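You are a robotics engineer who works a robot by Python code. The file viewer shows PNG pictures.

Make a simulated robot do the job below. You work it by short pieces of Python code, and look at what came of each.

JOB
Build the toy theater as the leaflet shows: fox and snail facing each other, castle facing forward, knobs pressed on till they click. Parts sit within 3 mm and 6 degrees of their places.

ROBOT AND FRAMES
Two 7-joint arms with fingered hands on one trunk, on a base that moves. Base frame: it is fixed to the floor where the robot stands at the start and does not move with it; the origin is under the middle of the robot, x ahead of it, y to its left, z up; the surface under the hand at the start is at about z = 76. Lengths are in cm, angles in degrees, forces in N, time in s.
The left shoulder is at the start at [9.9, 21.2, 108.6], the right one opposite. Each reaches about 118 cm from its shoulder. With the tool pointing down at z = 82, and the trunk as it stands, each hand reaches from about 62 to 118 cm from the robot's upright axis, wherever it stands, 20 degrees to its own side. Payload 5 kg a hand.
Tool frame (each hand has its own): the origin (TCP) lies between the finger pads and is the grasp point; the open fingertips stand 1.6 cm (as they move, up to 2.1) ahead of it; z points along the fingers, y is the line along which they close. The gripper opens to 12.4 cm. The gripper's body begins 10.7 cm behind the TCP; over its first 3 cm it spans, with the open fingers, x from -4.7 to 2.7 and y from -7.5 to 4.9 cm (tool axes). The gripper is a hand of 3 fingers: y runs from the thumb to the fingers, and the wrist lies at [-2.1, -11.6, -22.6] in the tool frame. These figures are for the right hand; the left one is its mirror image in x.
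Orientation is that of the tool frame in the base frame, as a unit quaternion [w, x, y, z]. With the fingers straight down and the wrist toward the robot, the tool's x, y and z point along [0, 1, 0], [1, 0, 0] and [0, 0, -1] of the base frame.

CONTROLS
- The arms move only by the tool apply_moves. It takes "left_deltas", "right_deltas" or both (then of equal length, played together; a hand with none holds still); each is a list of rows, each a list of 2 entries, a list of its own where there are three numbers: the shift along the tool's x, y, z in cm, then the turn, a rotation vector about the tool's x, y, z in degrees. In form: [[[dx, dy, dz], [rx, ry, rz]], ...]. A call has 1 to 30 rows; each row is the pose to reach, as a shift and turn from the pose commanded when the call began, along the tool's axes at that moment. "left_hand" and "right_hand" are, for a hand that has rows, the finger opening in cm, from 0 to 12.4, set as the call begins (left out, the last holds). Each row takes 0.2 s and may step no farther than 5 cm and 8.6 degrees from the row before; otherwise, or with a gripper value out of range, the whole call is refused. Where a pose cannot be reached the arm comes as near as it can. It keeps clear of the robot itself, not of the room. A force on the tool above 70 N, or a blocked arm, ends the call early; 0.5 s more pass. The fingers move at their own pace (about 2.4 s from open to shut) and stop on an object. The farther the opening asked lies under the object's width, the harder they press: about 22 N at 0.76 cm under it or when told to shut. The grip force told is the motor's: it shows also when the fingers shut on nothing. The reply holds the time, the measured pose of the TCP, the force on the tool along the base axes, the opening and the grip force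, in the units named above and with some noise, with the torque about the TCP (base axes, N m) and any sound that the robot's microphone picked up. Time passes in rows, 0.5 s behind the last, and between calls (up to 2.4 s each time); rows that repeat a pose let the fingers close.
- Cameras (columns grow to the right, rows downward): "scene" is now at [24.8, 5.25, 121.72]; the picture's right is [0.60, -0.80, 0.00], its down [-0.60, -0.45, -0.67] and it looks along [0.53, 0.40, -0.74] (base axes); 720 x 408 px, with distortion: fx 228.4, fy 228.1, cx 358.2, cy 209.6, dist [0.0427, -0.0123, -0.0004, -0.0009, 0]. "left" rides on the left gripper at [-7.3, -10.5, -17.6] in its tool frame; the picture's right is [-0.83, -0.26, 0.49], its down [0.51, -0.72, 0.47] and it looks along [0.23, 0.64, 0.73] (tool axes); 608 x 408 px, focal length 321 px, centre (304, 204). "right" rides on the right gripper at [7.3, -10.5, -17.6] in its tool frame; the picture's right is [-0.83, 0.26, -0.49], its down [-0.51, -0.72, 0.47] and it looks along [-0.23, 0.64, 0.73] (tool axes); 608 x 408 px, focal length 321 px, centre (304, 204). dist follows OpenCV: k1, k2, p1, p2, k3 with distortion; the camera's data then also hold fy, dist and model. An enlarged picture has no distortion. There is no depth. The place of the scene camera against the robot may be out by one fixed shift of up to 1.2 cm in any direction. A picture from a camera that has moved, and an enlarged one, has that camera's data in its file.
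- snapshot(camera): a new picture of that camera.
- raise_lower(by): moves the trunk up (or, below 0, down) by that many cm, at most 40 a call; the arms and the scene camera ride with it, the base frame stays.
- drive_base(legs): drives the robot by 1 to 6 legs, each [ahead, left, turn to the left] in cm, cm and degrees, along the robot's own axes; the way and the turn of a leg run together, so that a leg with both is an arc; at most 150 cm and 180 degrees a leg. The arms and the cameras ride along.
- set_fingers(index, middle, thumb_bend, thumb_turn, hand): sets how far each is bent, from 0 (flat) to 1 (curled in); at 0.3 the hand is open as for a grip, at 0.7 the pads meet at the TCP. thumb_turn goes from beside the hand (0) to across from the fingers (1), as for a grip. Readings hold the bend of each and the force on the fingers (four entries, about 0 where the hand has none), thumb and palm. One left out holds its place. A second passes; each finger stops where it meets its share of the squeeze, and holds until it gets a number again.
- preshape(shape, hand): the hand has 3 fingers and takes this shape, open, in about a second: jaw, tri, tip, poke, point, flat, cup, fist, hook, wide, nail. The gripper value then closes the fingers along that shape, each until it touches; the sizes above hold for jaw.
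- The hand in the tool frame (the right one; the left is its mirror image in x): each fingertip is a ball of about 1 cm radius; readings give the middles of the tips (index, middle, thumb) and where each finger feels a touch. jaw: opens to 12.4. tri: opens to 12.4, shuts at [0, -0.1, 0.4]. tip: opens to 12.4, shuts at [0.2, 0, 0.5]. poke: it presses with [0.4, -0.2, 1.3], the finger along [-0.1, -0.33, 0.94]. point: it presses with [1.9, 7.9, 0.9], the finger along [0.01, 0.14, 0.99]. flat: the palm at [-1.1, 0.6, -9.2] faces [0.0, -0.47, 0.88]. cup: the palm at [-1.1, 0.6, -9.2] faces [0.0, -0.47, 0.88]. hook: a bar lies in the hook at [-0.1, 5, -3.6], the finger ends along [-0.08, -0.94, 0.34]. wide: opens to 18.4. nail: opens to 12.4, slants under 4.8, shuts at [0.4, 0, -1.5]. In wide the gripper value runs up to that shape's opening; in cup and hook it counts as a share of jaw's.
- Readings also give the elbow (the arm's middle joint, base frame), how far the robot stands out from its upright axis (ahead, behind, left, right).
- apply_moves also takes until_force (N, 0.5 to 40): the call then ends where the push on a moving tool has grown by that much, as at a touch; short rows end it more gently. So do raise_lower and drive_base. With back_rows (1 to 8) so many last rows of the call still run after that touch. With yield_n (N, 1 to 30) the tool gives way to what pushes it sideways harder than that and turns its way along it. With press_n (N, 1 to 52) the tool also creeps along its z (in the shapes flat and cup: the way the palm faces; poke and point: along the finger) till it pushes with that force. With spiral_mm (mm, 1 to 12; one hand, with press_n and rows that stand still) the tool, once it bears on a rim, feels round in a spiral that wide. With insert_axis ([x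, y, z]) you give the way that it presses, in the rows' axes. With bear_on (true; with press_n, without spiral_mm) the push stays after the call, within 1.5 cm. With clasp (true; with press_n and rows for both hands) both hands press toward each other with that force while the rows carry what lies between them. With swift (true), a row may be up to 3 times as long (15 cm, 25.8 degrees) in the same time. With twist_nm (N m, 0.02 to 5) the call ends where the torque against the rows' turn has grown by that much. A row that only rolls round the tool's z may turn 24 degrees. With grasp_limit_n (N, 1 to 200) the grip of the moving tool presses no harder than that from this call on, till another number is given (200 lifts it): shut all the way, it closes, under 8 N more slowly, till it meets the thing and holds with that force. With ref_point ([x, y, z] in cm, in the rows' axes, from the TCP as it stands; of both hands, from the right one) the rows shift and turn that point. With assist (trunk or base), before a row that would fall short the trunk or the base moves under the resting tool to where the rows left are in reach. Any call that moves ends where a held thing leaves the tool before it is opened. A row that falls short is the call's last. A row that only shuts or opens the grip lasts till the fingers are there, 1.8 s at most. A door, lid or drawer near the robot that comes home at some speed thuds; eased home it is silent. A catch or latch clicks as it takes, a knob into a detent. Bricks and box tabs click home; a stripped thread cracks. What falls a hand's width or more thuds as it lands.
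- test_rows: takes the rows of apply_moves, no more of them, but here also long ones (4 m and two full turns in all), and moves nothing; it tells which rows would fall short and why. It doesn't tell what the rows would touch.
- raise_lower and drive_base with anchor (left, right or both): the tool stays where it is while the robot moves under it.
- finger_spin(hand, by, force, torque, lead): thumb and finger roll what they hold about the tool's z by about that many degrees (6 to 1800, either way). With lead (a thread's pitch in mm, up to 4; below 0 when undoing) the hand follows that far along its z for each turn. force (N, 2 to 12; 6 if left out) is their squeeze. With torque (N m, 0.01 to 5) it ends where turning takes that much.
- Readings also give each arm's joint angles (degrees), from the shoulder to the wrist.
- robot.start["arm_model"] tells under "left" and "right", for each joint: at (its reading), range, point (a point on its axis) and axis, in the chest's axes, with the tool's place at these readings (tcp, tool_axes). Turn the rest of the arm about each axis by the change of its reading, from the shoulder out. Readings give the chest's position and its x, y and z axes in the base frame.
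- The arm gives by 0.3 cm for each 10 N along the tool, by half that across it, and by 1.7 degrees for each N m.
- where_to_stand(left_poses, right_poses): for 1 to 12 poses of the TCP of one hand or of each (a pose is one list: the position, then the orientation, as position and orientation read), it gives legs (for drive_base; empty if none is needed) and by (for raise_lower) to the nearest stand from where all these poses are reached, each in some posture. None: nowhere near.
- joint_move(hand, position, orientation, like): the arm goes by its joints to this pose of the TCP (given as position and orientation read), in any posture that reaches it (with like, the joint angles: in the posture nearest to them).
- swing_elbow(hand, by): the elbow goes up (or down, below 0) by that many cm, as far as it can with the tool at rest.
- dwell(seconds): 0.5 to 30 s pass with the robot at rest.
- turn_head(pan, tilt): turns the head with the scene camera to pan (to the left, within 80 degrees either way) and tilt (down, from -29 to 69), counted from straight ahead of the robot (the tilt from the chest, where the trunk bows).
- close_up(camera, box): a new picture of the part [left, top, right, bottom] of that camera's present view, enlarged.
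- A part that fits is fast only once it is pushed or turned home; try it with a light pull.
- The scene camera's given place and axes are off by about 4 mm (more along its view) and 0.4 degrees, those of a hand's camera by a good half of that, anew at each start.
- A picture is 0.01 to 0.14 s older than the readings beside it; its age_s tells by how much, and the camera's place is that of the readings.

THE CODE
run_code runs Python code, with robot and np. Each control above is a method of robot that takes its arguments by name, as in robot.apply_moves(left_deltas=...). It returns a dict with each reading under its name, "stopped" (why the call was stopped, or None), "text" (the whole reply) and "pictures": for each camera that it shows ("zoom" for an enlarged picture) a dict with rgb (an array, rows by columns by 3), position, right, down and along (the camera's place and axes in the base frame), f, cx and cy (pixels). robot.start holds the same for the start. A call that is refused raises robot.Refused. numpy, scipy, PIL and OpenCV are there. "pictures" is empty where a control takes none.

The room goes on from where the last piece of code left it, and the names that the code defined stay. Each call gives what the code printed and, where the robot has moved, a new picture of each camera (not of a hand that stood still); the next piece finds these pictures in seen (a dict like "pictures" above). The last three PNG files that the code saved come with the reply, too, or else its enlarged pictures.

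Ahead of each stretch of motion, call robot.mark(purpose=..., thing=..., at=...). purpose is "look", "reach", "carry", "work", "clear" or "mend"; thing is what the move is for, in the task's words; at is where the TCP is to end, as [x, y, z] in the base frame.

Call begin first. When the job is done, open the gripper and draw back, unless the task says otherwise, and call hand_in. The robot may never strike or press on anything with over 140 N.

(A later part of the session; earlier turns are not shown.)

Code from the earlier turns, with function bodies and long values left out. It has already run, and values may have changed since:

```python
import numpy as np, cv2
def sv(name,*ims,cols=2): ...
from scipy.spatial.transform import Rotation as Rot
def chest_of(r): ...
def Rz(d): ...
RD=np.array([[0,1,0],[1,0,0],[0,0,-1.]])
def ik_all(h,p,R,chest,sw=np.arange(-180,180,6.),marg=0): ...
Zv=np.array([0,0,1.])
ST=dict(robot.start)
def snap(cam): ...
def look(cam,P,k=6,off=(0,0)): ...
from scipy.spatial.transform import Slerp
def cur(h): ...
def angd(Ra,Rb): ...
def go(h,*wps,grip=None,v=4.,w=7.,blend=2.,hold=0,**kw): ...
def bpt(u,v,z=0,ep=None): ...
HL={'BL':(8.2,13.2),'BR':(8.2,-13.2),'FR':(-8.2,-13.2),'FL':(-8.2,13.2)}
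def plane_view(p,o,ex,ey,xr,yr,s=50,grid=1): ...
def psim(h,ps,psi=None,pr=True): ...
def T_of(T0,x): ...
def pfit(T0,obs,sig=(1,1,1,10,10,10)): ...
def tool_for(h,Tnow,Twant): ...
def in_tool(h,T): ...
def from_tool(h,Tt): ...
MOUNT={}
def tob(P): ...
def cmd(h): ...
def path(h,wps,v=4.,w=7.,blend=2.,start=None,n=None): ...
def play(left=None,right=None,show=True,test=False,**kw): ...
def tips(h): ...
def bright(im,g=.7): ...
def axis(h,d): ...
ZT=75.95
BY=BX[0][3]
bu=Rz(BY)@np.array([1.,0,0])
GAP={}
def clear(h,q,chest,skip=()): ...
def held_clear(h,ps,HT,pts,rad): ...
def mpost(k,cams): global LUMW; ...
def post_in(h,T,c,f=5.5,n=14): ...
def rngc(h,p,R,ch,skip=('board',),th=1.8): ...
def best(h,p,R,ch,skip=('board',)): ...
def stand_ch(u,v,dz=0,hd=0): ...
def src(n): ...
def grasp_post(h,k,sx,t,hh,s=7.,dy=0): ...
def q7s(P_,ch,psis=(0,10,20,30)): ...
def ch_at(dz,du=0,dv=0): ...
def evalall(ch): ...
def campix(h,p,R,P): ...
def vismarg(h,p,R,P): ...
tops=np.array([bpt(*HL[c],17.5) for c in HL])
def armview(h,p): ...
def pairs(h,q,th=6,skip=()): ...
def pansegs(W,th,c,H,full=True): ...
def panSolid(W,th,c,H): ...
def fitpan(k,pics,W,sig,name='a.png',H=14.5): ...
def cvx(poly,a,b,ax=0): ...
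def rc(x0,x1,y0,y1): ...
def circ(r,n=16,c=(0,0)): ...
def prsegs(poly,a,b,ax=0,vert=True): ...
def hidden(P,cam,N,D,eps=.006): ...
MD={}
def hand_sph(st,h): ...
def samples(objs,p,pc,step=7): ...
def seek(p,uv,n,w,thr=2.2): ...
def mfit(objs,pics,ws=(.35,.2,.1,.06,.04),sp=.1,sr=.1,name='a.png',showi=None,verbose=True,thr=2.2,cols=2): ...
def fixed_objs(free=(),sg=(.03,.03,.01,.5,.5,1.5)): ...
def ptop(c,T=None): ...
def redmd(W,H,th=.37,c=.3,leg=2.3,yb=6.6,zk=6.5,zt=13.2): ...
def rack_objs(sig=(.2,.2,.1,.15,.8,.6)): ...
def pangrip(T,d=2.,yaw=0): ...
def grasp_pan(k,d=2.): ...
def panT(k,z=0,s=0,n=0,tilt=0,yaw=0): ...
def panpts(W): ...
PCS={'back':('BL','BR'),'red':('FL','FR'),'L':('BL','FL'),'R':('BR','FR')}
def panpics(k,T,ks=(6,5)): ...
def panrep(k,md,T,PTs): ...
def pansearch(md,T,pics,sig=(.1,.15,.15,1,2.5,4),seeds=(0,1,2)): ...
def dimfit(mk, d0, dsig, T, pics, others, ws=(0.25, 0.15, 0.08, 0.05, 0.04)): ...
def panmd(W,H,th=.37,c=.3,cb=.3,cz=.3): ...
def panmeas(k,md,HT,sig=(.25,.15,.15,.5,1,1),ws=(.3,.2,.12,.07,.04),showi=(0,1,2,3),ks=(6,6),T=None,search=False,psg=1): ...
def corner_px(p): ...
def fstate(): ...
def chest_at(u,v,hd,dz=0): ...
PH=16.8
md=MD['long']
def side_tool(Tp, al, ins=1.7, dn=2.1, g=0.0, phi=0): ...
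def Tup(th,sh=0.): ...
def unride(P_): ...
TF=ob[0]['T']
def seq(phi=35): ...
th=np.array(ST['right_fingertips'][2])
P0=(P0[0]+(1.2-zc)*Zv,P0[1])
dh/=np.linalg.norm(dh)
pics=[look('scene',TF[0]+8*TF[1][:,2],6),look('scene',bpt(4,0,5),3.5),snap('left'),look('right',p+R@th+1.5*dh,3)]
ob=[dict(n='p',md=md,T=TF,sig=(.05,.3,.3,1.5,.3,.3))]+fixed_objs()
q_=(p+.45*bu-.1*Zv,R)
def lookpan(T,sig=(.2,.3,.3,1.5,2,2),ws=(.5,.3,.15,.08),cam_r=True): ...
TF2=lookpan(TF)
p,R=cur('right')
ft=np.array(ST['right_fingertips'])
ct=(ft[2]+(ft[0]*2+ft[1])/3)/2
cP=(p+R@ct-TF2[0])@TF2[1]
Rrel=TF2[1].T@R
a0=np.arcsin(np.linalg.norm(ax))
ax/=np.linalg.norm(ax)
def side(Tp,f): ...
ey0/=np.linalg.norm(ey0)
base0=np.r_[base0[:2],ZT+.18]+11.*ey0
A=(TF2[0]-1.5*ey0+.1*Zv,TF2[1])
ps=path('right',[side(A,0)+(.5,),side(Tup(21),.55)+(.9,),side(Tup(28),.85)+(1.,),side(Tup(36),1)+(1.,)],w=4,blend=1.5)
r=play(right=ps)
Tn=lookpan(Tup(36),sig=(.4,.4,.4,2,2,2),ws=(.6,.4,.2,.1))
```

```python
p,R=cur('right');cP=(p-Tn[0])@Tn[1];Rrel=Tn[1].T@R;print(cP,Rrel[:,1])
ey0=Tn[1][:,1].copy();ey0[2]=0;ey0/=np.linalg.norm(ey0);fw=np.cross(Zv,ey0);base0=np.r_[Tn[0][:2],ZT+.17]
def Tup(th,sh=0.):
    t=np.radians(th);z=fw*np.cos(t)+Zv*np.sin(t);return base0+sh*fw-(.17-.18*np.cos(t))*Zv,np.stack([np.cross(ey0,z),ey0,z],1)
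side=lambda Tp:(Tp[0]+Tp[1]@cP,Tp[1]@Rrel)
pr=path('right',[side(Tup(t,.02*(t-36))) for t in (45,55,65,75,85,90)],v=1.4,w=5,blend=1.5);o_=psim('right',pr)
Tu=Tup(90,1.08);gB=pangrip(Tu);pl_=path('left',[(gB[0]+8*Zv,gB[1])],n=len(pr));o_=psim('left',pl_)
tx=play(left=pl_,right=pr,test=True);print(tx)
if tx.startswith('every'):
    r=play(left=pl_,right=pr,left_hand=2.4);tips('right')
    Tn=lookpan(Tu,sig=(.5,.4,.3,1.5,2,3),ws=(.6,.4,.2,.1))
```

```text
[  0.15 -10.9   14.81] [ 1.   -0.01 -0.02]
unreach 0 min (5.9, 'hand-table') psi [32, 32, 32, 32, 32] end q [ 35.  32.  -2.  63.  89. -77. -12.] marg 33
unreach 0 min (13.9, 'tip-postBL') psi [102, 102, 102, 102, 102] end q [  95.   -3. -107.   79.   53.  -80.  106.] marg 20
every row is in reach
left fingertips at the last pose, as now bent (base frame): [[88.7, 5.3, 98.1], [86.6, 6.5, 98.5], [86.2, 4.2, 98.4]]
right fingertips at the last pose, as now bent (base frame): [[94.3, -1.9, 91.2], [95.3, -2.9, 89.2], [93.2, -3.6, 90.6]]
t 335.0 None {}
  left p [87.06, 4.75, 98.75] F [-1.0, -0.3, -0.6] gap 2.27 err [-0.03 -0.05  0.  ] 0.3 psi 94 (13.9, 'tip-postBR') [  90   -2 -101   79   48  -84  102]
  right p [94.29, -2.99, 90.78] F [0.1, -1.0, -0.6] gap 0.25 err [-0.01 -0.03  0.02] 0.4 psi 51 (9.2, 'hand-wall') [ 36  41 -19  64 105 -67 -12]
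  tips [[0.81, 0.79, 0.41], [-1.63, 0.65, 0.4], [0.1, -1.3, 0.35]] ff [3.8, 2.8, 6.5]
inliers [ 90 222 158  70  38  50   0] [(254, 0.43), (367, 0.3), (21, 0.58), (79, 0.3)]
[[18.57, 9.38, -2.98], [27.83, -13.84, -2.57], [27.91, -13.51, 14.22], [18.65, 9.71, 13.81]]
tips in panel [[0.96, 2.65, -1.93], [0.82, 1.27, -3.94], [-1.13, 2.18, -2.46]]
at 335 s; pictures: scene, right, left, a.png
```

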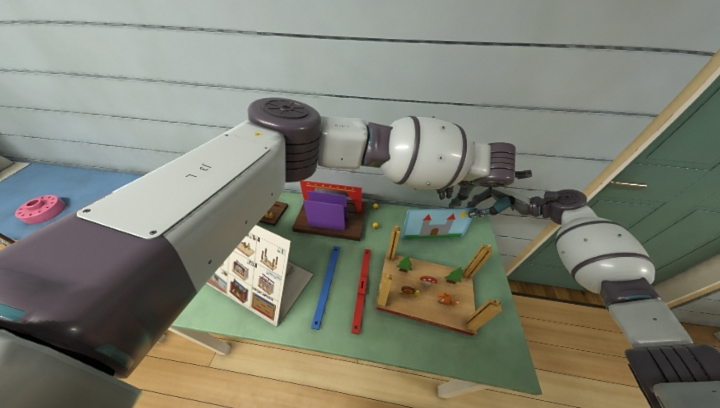

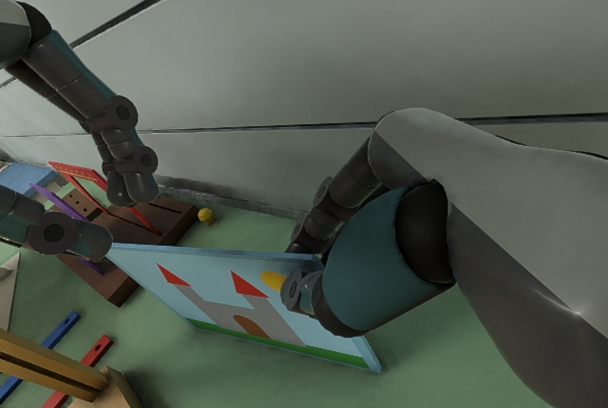

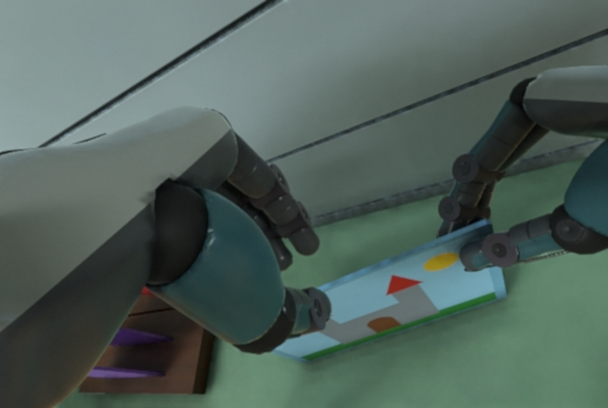

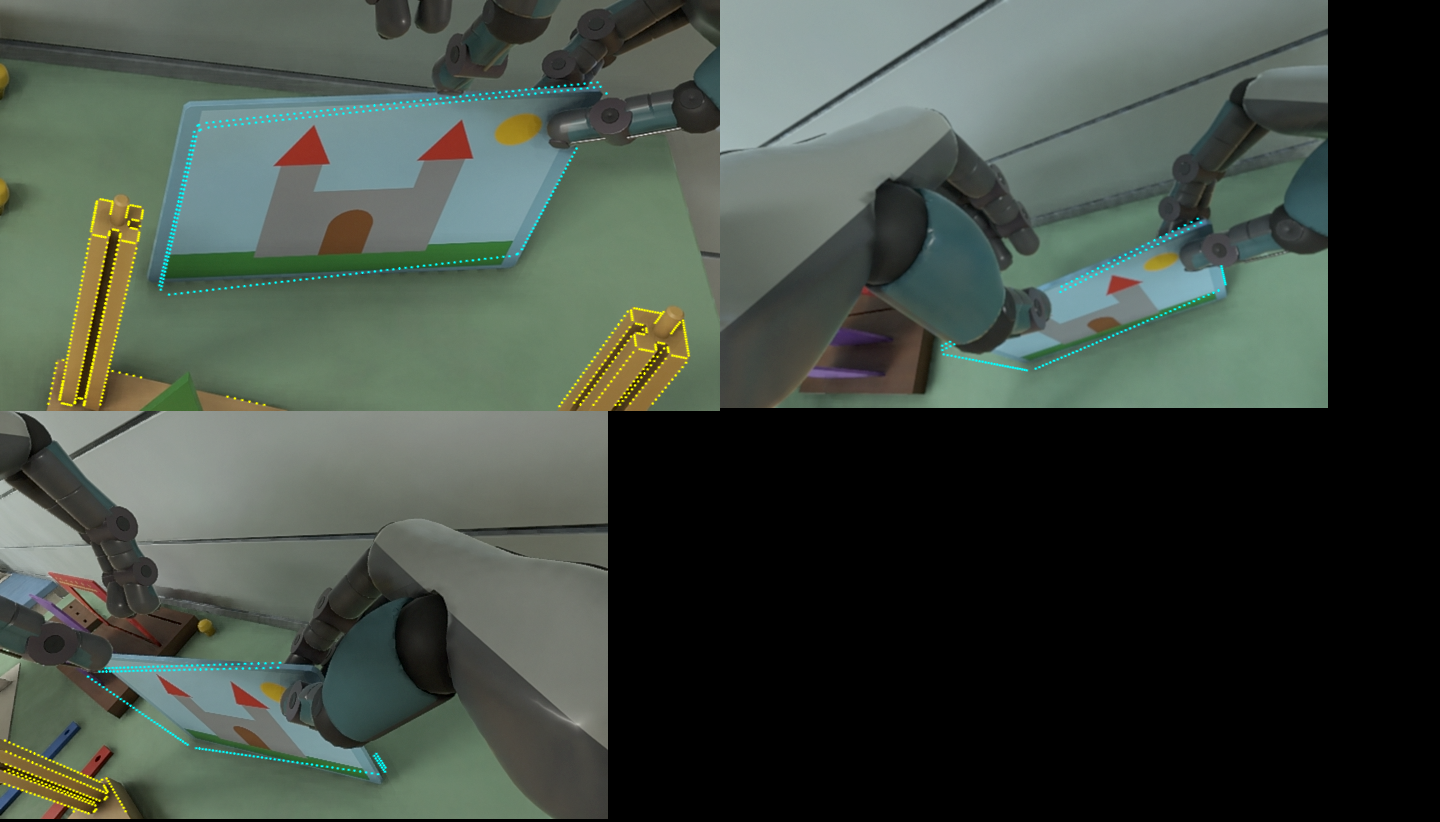

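```python
pics=[look('scene',Tu[0]+8*Tu[1][:,2],6),look('scene',bpt(4,0,5),3.5),snap('left'),snap('right')]
w_=12.42;TLc,TRc,BLc,BRc=(0,w_,PH-.08),(0,-w_,PH-.08),(-.18,w_,.08),(-.18,-w_,.08)
Tn=pfit(Tn,[(pics[0],TLc,185,103),(pics[0],BLc,149,281),(pics[0],BRc,514,266),(pics[2],TRc,487,221),(pics[2],BRc,507,297),(pics[2],BLc,305,361),(pics[3],BRc,378,371)],sig=(2,2,1,3,5,8))
print(Tn[1][:,0]@Rz(BY))
ob=[dict(n='p',md=md,T=Tn,sig=(.3,.3,.2,1,2,2))]+fixed_objs();mfit(ob,pics,ws=(.3,.2,.1,.06),showi=(0,2,3));Tn=ob[0]['T']
print([tob(Tn[0]+Tn[1]@[0,y,z]).round(2).tolist() for y,z in ((12.5,0),(-12.5,0),(-12.5,PH),(12.5,PH))],[np.round(p['dc'],2) for p in pics[1:]])
```

```text
pfit res [0.6 0.6 0.9 0.6 1.8 0.4 1.1]
[ 0.95  0.29 -0.05]
inliers [197 226 157  71  38  50   0] [(285, 0.37), (374, 0.29), (42, 0.76), (109, 0.33)]
[[19.56, 10.28, -2.8], [26.99, -13.59, -2.57], [27.47, -13.27, 14.22], [20.04, 10.6, 13.99]] [array([-0.1 ,  0.02, -0.06, -0.06,  0.05, -0.03]), array([-0.02,  0.05,  0.07,  0.03, -0.02,  0.04]), array([-0.07,  0.07,  0.1 ,  0.04, -0.  ,  0.01])]
at 335 s; pictures: a.png
```

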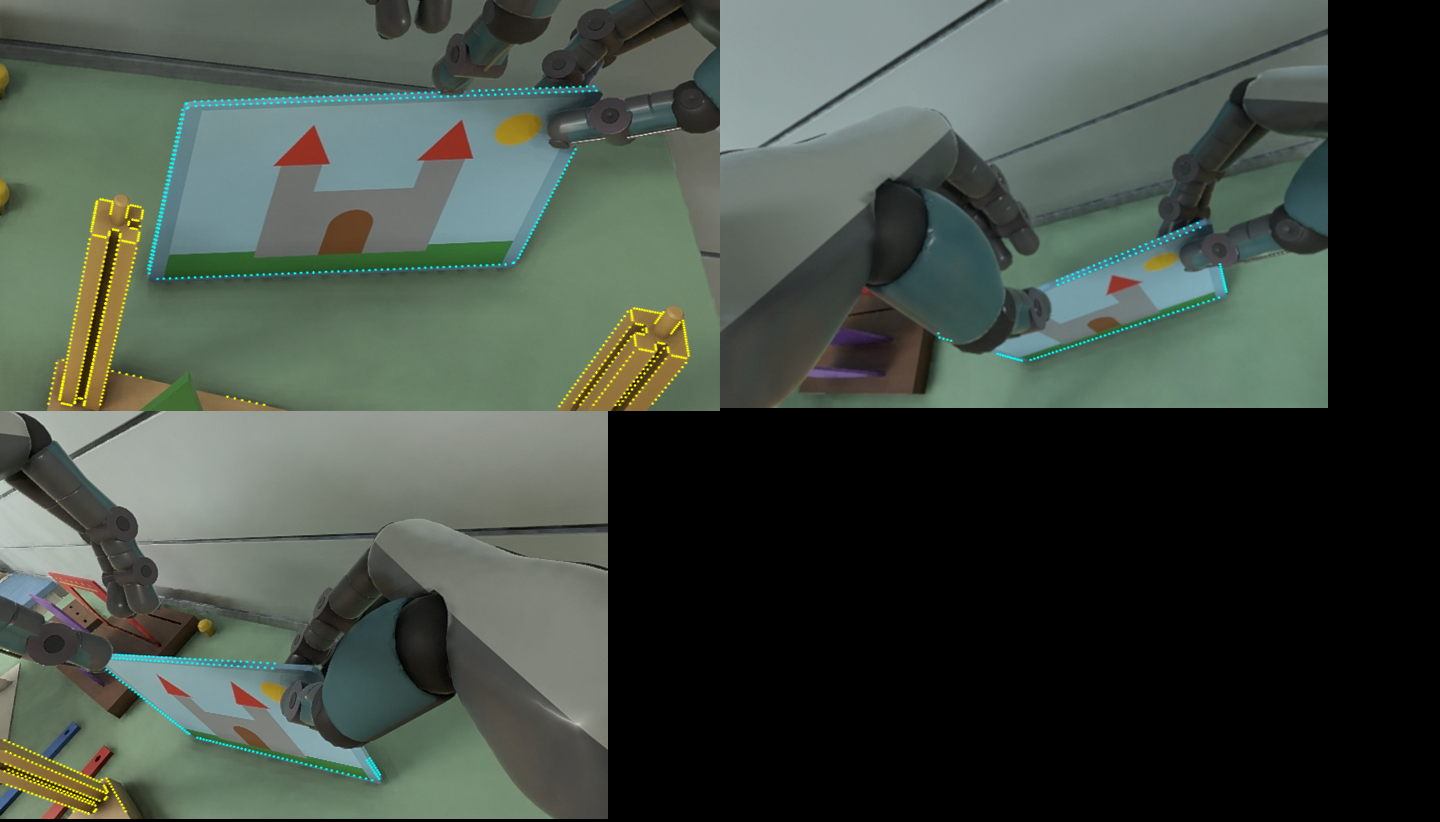

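```python
gB=pangrip(Tn,5.);ps=path('left',[(gB[0]+6.8*Zv,gB[1],1.5),gB+(1.3,)],blend=1);o_=psim('left',ps)
res=[];p0,R0=cur('right');chn=chest_of(ST);GAP['right']=2.2
tg=np.vstack([tops,tops+[0,0,2.5],bpt(*HL['BR'],1)]);rs=np.random.RandomState(1)
for i in range(25000):
    p=bpt(rs.uniform(-6,16),rs.uniform(-32,-21),rs.uniform(6,24));R=Rot.from_rotvec(np.radians(rs.uniform(-50,50,3))).as_matrix()@R0
    m,z=vismarg('right',p,R,tg)
    if m.min()<15: continue
    cam=tob(p+R@MOUNT['right'][0])
    if cam[2]<27: continue
    res.append((z[:4].mean()-.08*min(m.min(),40)+.06*angd(R,R0)+.25*abs(cam[0]-2),p,R,cam,m.min()))
res.sort(key=lambda x:x[0]);n=0;cand=[]
for sc,p,R,cam,m in res[:300]:
    s=[(psi,q) for psi,q in ik_all('right',p,R,chn,sw=np.array([40,60,80.]),marg=12) if q[1]<90 and q[5]<0]
    if len(s)>=2: print(round(sc,1),tob(p).round(1),cam.round(1),int(m),round(angd(R,R0)),[(int(a),np.round(b).astype(int).tolist()) for a,b in s[:1]],clear('right',s[0][1],chn));n+=1;cand.append((p,R))
    if n>7: break
GAP.clear()
```

```text
unreach 0 min (8.6, 'cam-postBR') psi [94, 94, 94] end q [  84.   -2. -105.   73.   44.  -73.   98.] marg 21
33.5 [ -5.5 -21.4  12.7] [ -1.9 -35.   29.1] 21 37 [(40, [-6, 30, 28, 101, 90, -100, 27])] (5.6, 'tip-postFR')
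33.5 [ -1.3 -22.9  13.3] [  3.8 -35.5  30.2] 15 42 [(40, [1, 34, 24, 95, 88, -102, 32])] (8.7, 'tip-postFR')
34.0 [ -5.4 -21.1  16.4] [  3.8 -34.2  31.1] 33 52 [(60, [-5, 48, 13, 97, 106, -96, 37])] (5.1, 'tip-postFR')
34.7 [ -4.1 -21.1  16.3] [ -2.3 -33.6  33.9] 20 50 [(40, [-9, 30, 32, 112, 83, -95, 49])] (5.5, 'tip-postFR')
35.1 [ -3.5 -23.   15.1] [  2.3 -36.8  30.8] 28 48 [(60, [-9, 47, 18, 98, 104, -89, 36])] (8.0, 'tip-postFR')
35.2 [ -5.  -25.9  21.3] [  2.  -33.9  40.2] 33 43 [(60, [-6, 53, 20, 104, 98, -100, 33])] (10.1, 'tip-postFR')
35.8 [ -2.7 -26.3  15.6] [  4.5 -37.8  32.5] 30 41 [(60, [-2, 50, 13, 91, 103, -97, 23])] (11.0, 'tip-postFR')
35.9 [ -2.1 -25.9  12.6] [  5.4 -39.9  27.4] 37 52 [(60, [-3, 48, 13, 87, 105, -95, 32])] (11.0, 'tip-postFR')
at 335 s; pictures: none, as the robot has not moved
```

```python
pO,RO=cand[6]
r=play(left=ps,until_force=2.5)
if not r['stopped']:
    r=play(left=[cmd('left')]*8,left_hand=0,grasp_limit_n=8);tips('left');tips('right');print(r.get('left_touch'),ST['left_grasp_force'])
```

```text
t 339.8 None {}
  left p [87.51, 5.6, 88.13] F [0.1, 1.4, -0.1] gap 2.27 err [-0.1   0.22  0.07] 0.1 psi 94 (8.7, 'cam-postBR') [  83   -2 -105   73   43  -73   98]
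t 342.5 None {'left_mean force': [-0.06, -0.08, 0.22]}
  left p [87.54, 5.62, 88.05] F [0.6, 0.2, -1.0] gap 0.02 err [-0.03  0.16 -0.03] 0.2 psi 94 (8.6, 'cam-postBR') [  83   -2 -105   73   43  -73   98]
  tips [[-0.94, 0.66, 0.53], [1.57, 0.74, 0.52], [0.09, -1.27, 0.27]] ff [5.0, 2.2, 7.2]
  tips [[0.81, 0.79, 0.41], [-1.45, 0.69, 0.4], [0.02, -1.35, 0.28]] ff [3.8, 2.8, 6.6]
[[-0.89, -0.01, 0.42], [1.53, -0.12, 0.44], [0.06, -0.39, 0.4]] 7.4
at 343 s; pictures: scene, left
```

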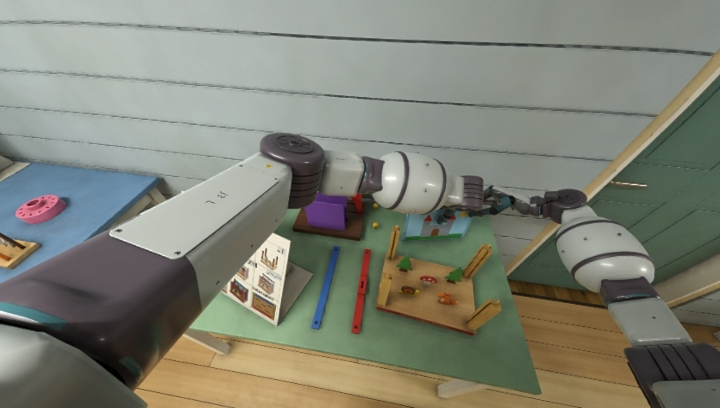

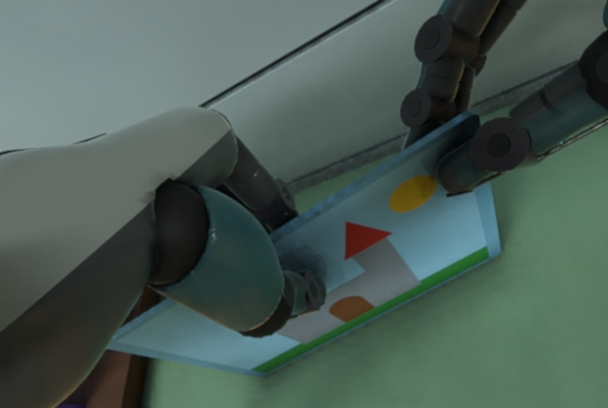

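```python
HT=in_tool('left',Tn);p,R=cmd('right');GAP['right']=2.6
pr=[(p,R)]*2+path('right',[(p-4.5*R[:,2],R,1.6),(bpt(18,-25,16),Slerp([0,1],Rot.from_matrix([R,RO]))(.4).as_matrix()),(pO,RO)],v=3.5,blend=2);o_=psim('right',pr[3:]);GAP.clear()
robot.mark(purpose='clear',thing='backdrop',at=pO.round(1).tolist())
play(right=pr,right_hand=2.6);tips('left')
def corner_px(p):
    h_=cv2.cvtColor(p['rgb'],cv2.COLOR_RGB2HSV).astype(int);m=(h_[...,0]>20)&(h_[...,0]<32)&(h_[...,1]>170)&(h_[...,2]>100);m[:,:370]=0;m[:,470:]=0;m[250:]=0;m[:150]=0
    v,u=np.nonzero(m);return round(u.mean(),1),round(v.mean(),1)
fstate()
robot.mark(purpose='carry',thing='backdrop',at=(bpt(8.2,0,PH-5)).round(1).tolist())
p,R=cmd('left');go('left',(p+2*Zv,R),v=.8,blend=1,hold=2);fstate()
```

```text
unreach 0 min (8.4, 'hand-wall') psi [51, 53, 59, 65, 69] end q [ -4.  56.   8.  91. 109. -91.  21.] marg 24
t 347.4 None {}
  right p [70.56, -26.35, 94.34] F [-0.8, -0.2, 0.5] gap 2.74 err [ 0.2  -0.06 -0.2 ] 0.3 psi 93 (11.0, 'tip-postFR') [ -3  73 -10  91 126 -75  12]
  tips [[-0.94, 0.66, 0.53], [1.54, 0.82, 0.49], [0.09, -1.27, 0.27]] ff [5.0, 2.4, 7.3]
347.4 [0.7, 0.7, 0.69, 1.0]  tips [[-0.94, 0.66, 0.53], [1.54, 0.82, 0.49], [0.09, -1.27, 0.27]] ff [5.0, 2.4, 7.3]
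     sun [413.1, 194.7]
t 348.7 None {'left_mean force': [0.01, -0.08, -0.81]}
  left p [87.59, 5.66, 90.21] F [0.6, -1.4, -1.0] gap 0.01 err [0.03 0.15 0.14] 0.1 psi 93 (10.4, 'cam-postBR') [  84   -1 -104   74   44  -74   97]
348.7 [0.7, 0.7, 0.69, 1.0]  tips [[-0.94, 0.66, 0.53], [1.54, 0.82, 0.49], [0.09, -1.27, 0.27]] ff [4.9, 2.6, 7.3]
     sun [412.6, 194.5]
at 349 s; pictures: scene, right, left
```

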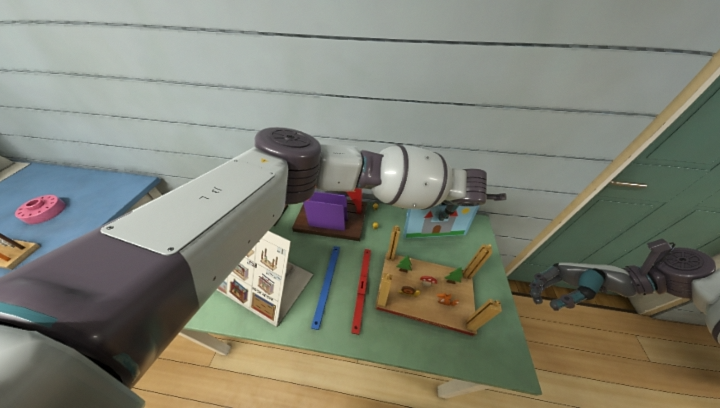

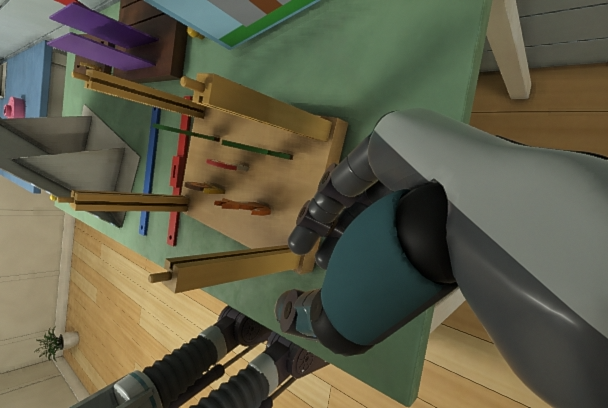

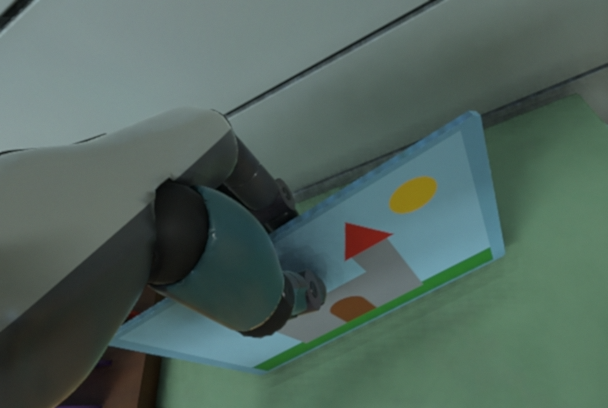

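```python
T=from_tool('left',HT);pl=tool_for('left',T,panT('back',19.7));p,R=cmd('left');sl=Slerp([0,1],Rot.from_matrix([R,pl[1]]))
ps=path('left',[(np.r_[(p*.6+pl[0]*.4)[:2],pl[0][2]+1],sl(.7).as_matrix()),(pl[0]+1.2*Zv+2.5*bu,pl[1]),pl+(1.5,)],v=3,w=4,blend=2.5);o_=psim('left',ps);hc=held_clear('left',ps[:-2],HT,panpts(25),.2);print(len(ps),hc)
if hc[0]>.7:
    play(left=ps+[ps[-1]]);fstate()
    T,pics,ob=panmeas('back',md,HT,ks=(5,4))
```

```text
unreach 0 min (10.8, 'cam-postBR') psi [93, 93, 93, 93, 93] end q [ 97.  11. -95. 112.  50. -87.  94.] marg 22
15 (1.2, 'postBR', 12)
t 352.0 None {}
  left p [72.44, 1.95, 110.48] F [-0.6, 0.4, -1.7] gap 0.02 err [-0.03 -0.09  0.03] 0.3 psi 96 (16.0, 'tip-postBR') [ 99  11 -97 112  52 -86  96]
352.0 [0.7, 0.7, 0.69, 1.0]  tips [[-0.94, 0.66, 0.53], [1.63, 0.82, 0.5], [-0.04, -1.3, 0.27]] ff [5.1, 2.2, 7.3]
     sun [412.8, 194.8]
inliers [ 85 655 546 129 106  97   0] [(186, 0.38), (160, 0.37), (119, 0.48), (263, 0.43), (264, 0.27), (186, 0.57), (348, 0.42), (359, 0.26)]
panel centre n,s,z [-0.15 -0.35 19.89] tilt,pitch,yaw [-0.88 -0.16 -0.21]
   BL corner n -0.101 s 12.15 z-top 2.80 | edge-post n -0.126 engaged 0.14 | post top dn 0.03 ds 0.01
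   BR corner n -0.195 s -12.84 z-top 3.18 | edge-post n -0.220 engaged 0.79 | post top dn 0.03 ds -0.06
   in-hand change [-0.12 -0.28  0.16] [-0.92 -0.01 -0.47]
at 352 s; pictures: scene, left, a.png
```

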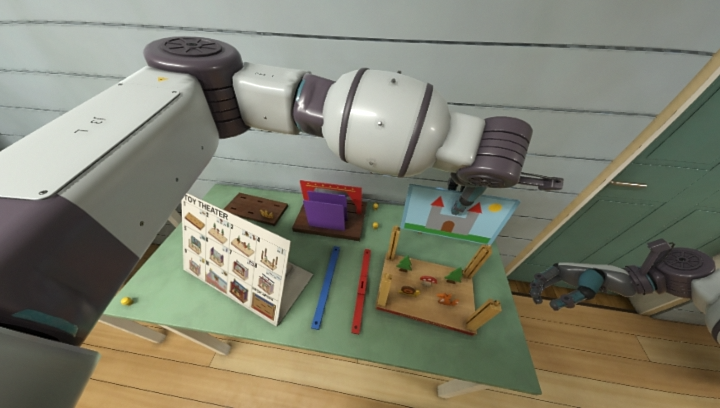

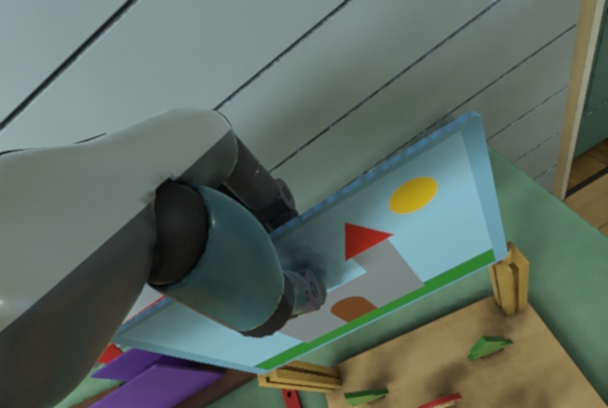

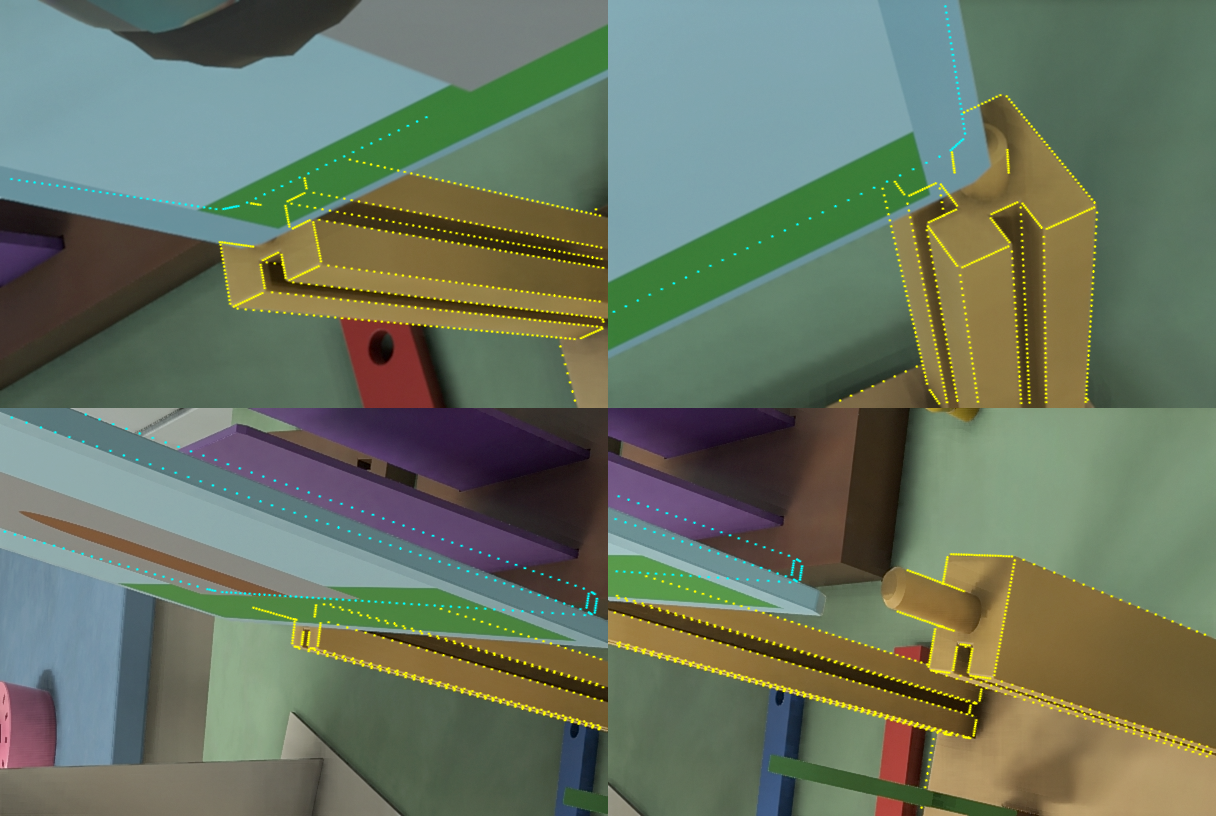

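```python
T=pfit(from_tool('left',HT),[(pics[5],TRc,481,114),(pics[5],BRc,506,257),(pics[5],BLc,260,373),(pics[3],(-.18,-12.5,.3),214,207),(pics[2],BLc,215,208)],sig=(1,.3,.3,1,5,3))
for p_ in pics: p_.pop('dc',None)
ob=[dict(n='p',md=md,T=T,sig=(.2,.15,.15,.5,1,1))]+fixed_objs(free=PCS['back']);mfit(ob,pics,ws=(.2,.12,.07,.04),showi=(0,1,2,3),sp=.13,sr=.13);T=ob[0]['T'];panrep('back',md,T,{o['n']:o['T'] for o in ob[1:5]})
o_=T[0]-.185*T[1][:,0]
sv('b.png',bright(plane_view(pics[4],o_,-T[1][:,1],T[1][:,2],(-13.5,13.5),(-1,18),s=36,grid=1)),bright(plane_view(pics[1],o_,-T[1][:,1],T[1][:,2],(8,13.5),(-1,5),s=110,grid=.5)))
```

```text
pfit res [0.4 1.8 1.6 0.4 0.4]
inliers [216 628 545 129 106 100   0] [(197, 0.38), (179, 0.4), (127, 0.64), (270, 0.42), (298, 0.32), (200, 0.48), (340, 0.41), (382, 0.26)]
panel centre n,s,z [-0.75 -0.39 19.48] tilt,pitch,yaw [-1.16  1.65  0.19]
   BL corner n -0.796 s 12.11 z-top 2.32 | edge-post n -0.828 engaged 0.10 | post top dn 0.03 ds 0.01
   BR corner n -0.704 s -12.89 z-top 2.83 | edge-post n -0.731 engaged 0.84 | post top dn 0.03 ds -0.04
at 352 s; pictures: a.png, b.png
```

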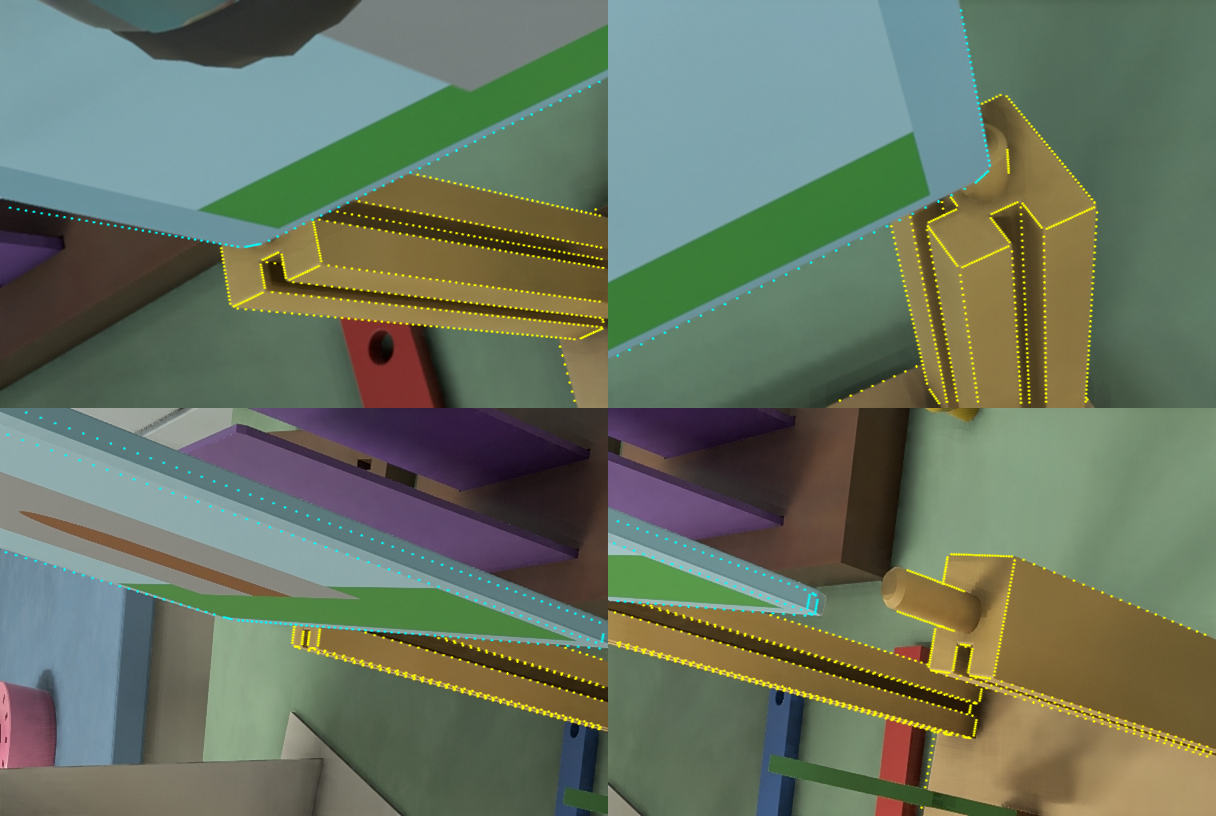

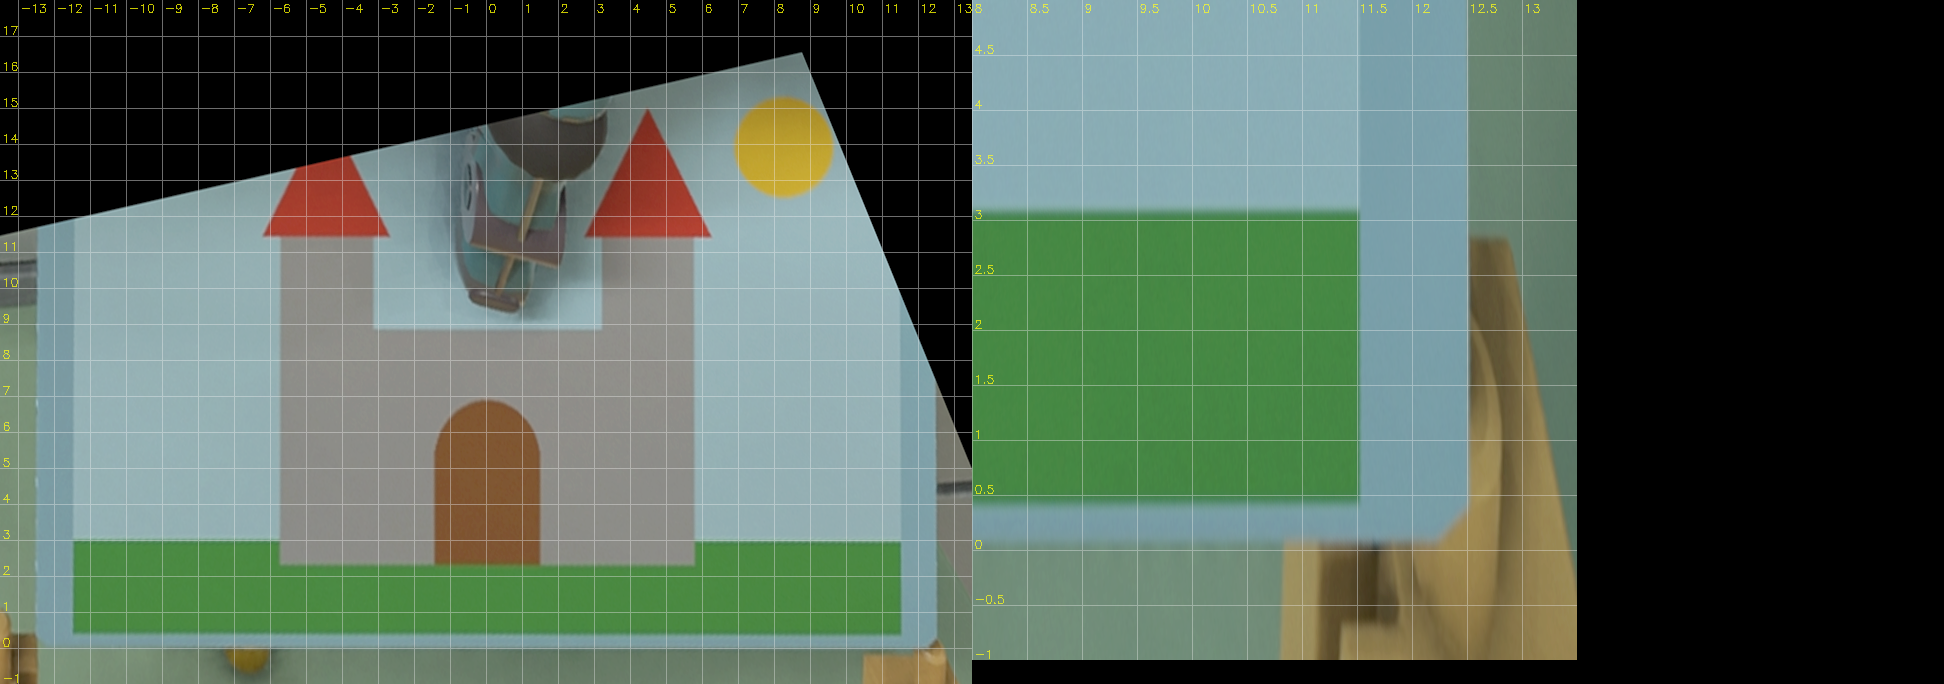

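```python
art=[[(-11.5,.37),(11.5,.37)],[(-5.75,2.3),(5.75,2.3)],[(-3.15,8.85),(3.15,8.85)]]
for s in (1,-1): art+=[[(s*11.5,.37),(s*11.5,16)],[(s*5.75,3.),(s*11.5,3.)],[(s*5.75,2.3),(s*5.75,11.4)],[(s*2.75,11.42),(s*6.25,11.42)],[(s*2.75,11.42),(s*4.5,15)],[(s*6.25,11.42),(s*4.5,15)]]
art=np.array([[[-.19,*a],[-.19,*b]] for a,b in art]);MD['back']=dict(MD['long'],segs=np.concatenate([MD['long']['segs'],art]));md=MD['back']
def multi(k,md,T,pics,perts=((0,0,0,0,0,0),),ws=(.2,.12,.07,.04),psg=1,showi=(0,1,2,3)):
    best=None
    for x in perts:
        pp=[dict(p) for p in pics];ob=[dict(n='p',md=md,T=T_of(T,np.array(x,float)),sig=(.2,.15,.15,.5,1,1))]+fixed_objs(free=PCS[k],sg=(.03,.03,.01,psg,psg,1.5))
        n=mfit(ob,pp,ws=ws,name=None,verbose=False,sp=.13,sr=.13);print(n[0],end=' ')
        if best is None or n[0]>best[0]: best=(n[0],ob,pp)
    _,ob,pp=best;mfit(ob,pp,ws=(.06,.04),showi=showi,sp=.13,sr=.13);T=ob[0]['T'];panrep(k,md,T,{o['n']:o['T'] for o in ob[1:5]});return T,pp,ob
T,pics,ob=multi('back',md,T,pics,perts=((0,0,0,0,0,0),(0,0,0,0,1,0),(.05,0,0,0,2,0)))
H2=in_tool('left',T);print(H2[0],Rot.from_matrix(RD@H2[1]).as_rotvec(degrees=True))
```

```text
691 689 693 inliers [704 625 544 128 114  92   0] [(241, 0.45), (218, 0.48), (234, 0.49), (291, 0.42), (469, 0.41), (290, 0.52), (391, 0.43), (471, 0.26)]
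panel centre n,s,z [-0.75 -0.42 19.39] tilt,pitch,yaw [-0.84  2.37  0.33]
   BL corner n -0.821 s 12.08 z-top 2.31 | edge-post n -0.850 engaged 0.10 | post top dn 0.03 ds -0.02
   BR corner n -0.670 s -12.91 z-top 2.68 | edge-post n -0.679 engaged 0.88 | post top dn 0.01 ds -0.04
[-0.28 -0.83 12.14] [-0.87  2.63 -0.09]
at 352 s; pictures: a.png
```

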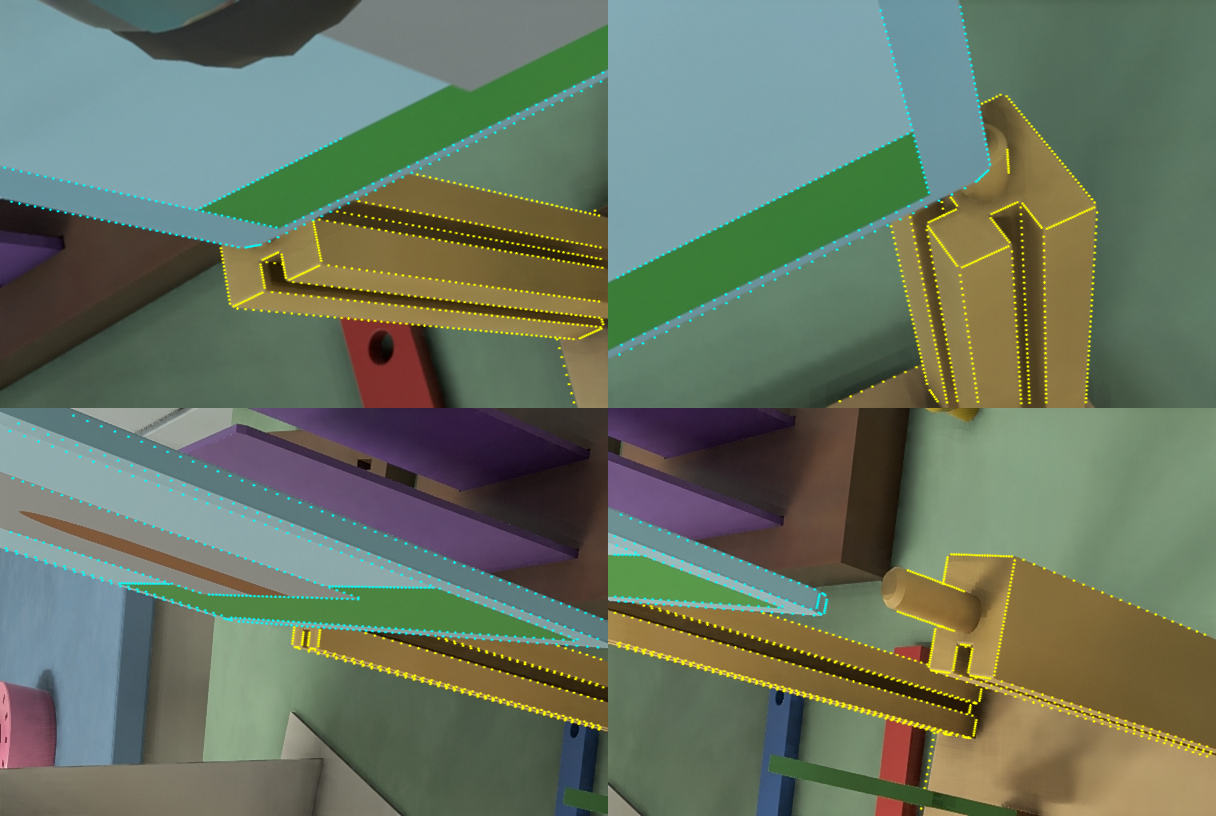

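```python
def panmeas(k,md,HT,ks=(6,5),perts=((0,0,0,0,0,0),),ws=(.25,.15,.08,.05),psg=1,showi=(0,1,2,3)):
    T=from_tool('left',HT);T,pics,ob=multi(k,md,T,panpics(k,T,ks),perts,ws,psg,showi)
    H2=in_tool('left',T);print('   in-hand change',(H2[0]-HT[0])@HT[1],Rot.from_matrix(HT[1].T@H2[1]).as_rotvec(degrees=True));return T,pics,ob
HT=in_tool('left',T);tl=1.6
a_=tool_for('left',T,panT('back',16.9+.4+12.5*np.sin(np.radians(tl)),s=.1,n=.02,tilt=tl))
go('left',(a_[0]+1.7*Zv,a_[1],.7),a_+(.5,),w=2,blend=1.,hold=1);fstate()
T,pics,ob=panmeas('back',md,HT)
```

```text
t 353.8 None {}
  left p [72.66, 1.92, 108.68] F [0.8, 0.5, -1.5] gap 0.02 err [-0.03 -0.11 -0.08] 0.4 psi 97 (14.8, 'tip-postBR') [  99   10 -100  112   48  -86   97]
353.8 [0.7, 0.7, 0.69, 1.0]  tips [[-0.94, 0.66, 0.53], [1.63, 0.82, 0.5], [-0.04, -1.3, 0.27]] ff [5.1, 2.3, 7.4]
     sun [412.7, 194.6]
761 inliers [765 638 506 130 106  87   0] [(221, 0.48), (209, 0.64), (238, 0.38), (315, 0.45), (474, 0.41), (297, 0.46), (410, 0.41), (474, 0.29)]
panel centre n,s,z [-0.15  0.03 17.59] tilt,pitch,yaw [ 1.31  0.74 -0.19]
   BL corner n -0.102 s 12.53 z-top 0.97 | edge-post n -0.145 engaged 0.55 | post top dn 0.04 ds -0.02
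   BR corner n -0.189 s -12.47 z-top 0.40 | edge-post n -0.203 engaged 0.43 | post top dn 0.01 ds -0.04
   in-hand change [-0.04  0.07  0.01] [-0.07  0.44  0.01]
at 354 s; pictures: scene, left, a.png
```

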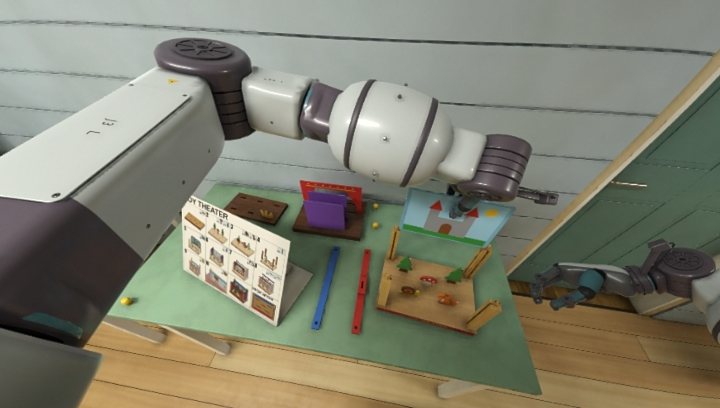

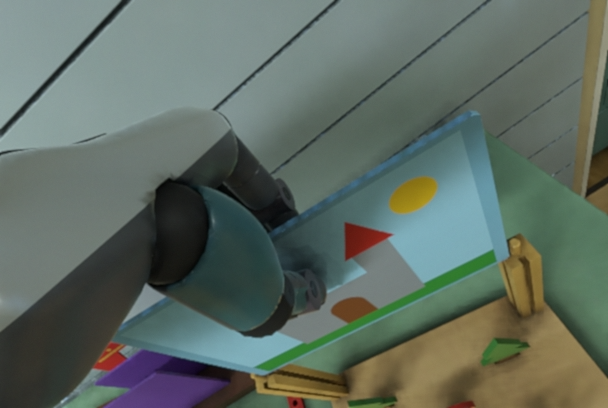

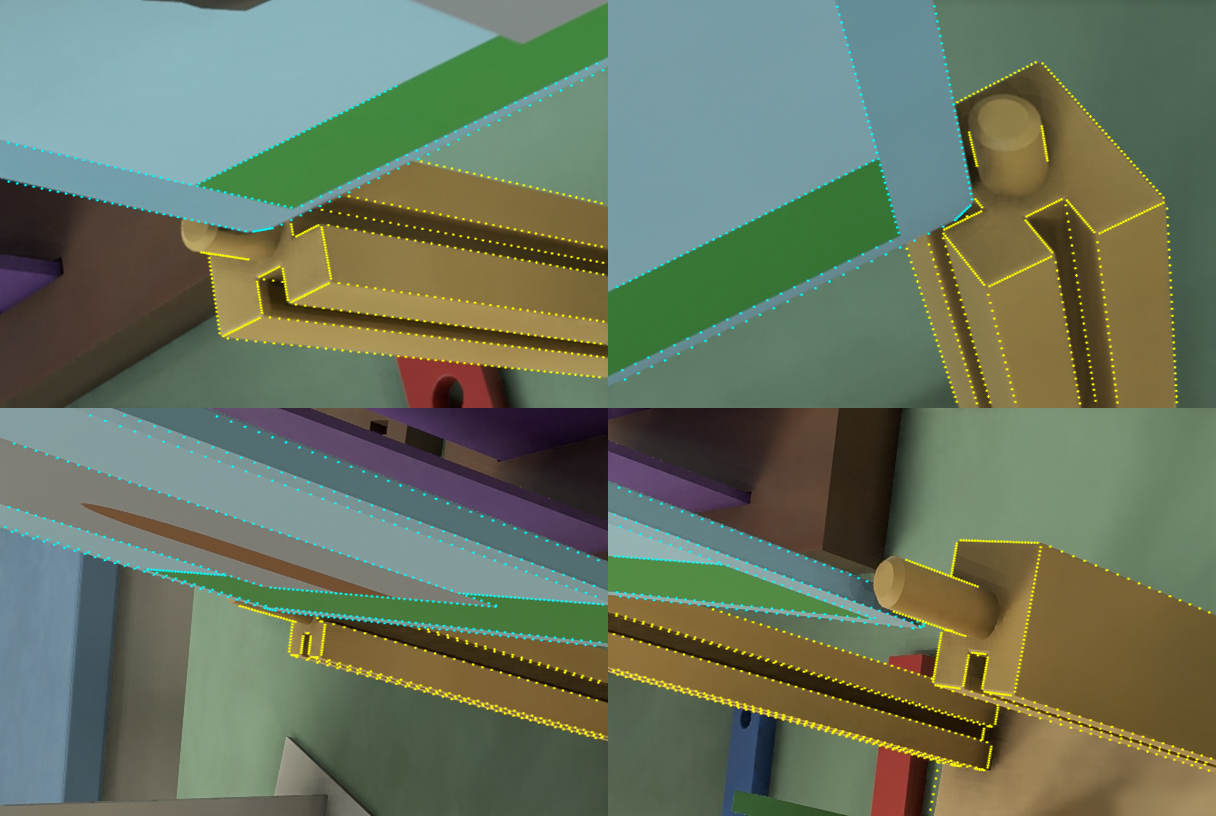

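```python
def backmd(th,off,dz,W=25.):
    m=panmd(W,PH,th=th);a=art.copy();a[...,0]=-th/2-off;a[...,2]+=dz;return dict(m,segs=np.concatenate([m['segs'],a]))
dd=[.4,.04,.03,25.]
for it in range(2):
    T,dd=dimfit(backmd,dd,[.05,.05,.1,.05],T,pics,ob[1:],ws=(.14,.1,.06,.04));print(np.round(dd,3).tolist());md=backmd(*dd)
    T,pics,ob=multi('back',md,T,pics,ws=(.1,.06))
```

```text
[0.401, 0.016, -0.057, 25.046]
846 inliers [849 638 505 130 109  88   0] [(225, 0.38), (208, 0.52), (253, 0.3), (317, 0.42), (479, 0.4), (314, 0.49), (410, 0.37), (472, 0.29)]
panel centre n,s,z [-0.15  0.03 17.66] tilt,pitch,yaw [ 1.28  0.97 -0.2 ]
   BL corner n -0.100 s 12.55 z-top 1.04 | edge-post n -0.136 engaged 0.56 | post top dn 0.04 ds -0.02
   BR corner n -0.190 s -12.49 z-top 0.48 | edge-post n -0.201 engaged 0.45 | post top dn 0.01 ds -0.04
[0.401, 0.017, -0.063, 25.054]
841 inliers [842 640 504 130 109  87   0] [(225, 0.38), (208, 0.48), (253, 0.29), (316, 0.43), (478, 0.39), (314, 0.49), (411, 0.37), (472, 0.29)]
panel centre n,s,z [-0.14  0.03 17.67] tilt,pitch,yaw [ 1.28  0.98 -0.19]
   BL corner n -0.099 s 12.55 z-top 1.05 | edge-post n -0.136 engaged 0.57 | post top dn 0.04 ds -0.01
   BR corner n -0.189 s -12.49 z-top 0.49 | edge-post n -0.202 engaged 0.45 | post top dn 0.01 ds -0.04
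at 354 s; pictures: a.png
```

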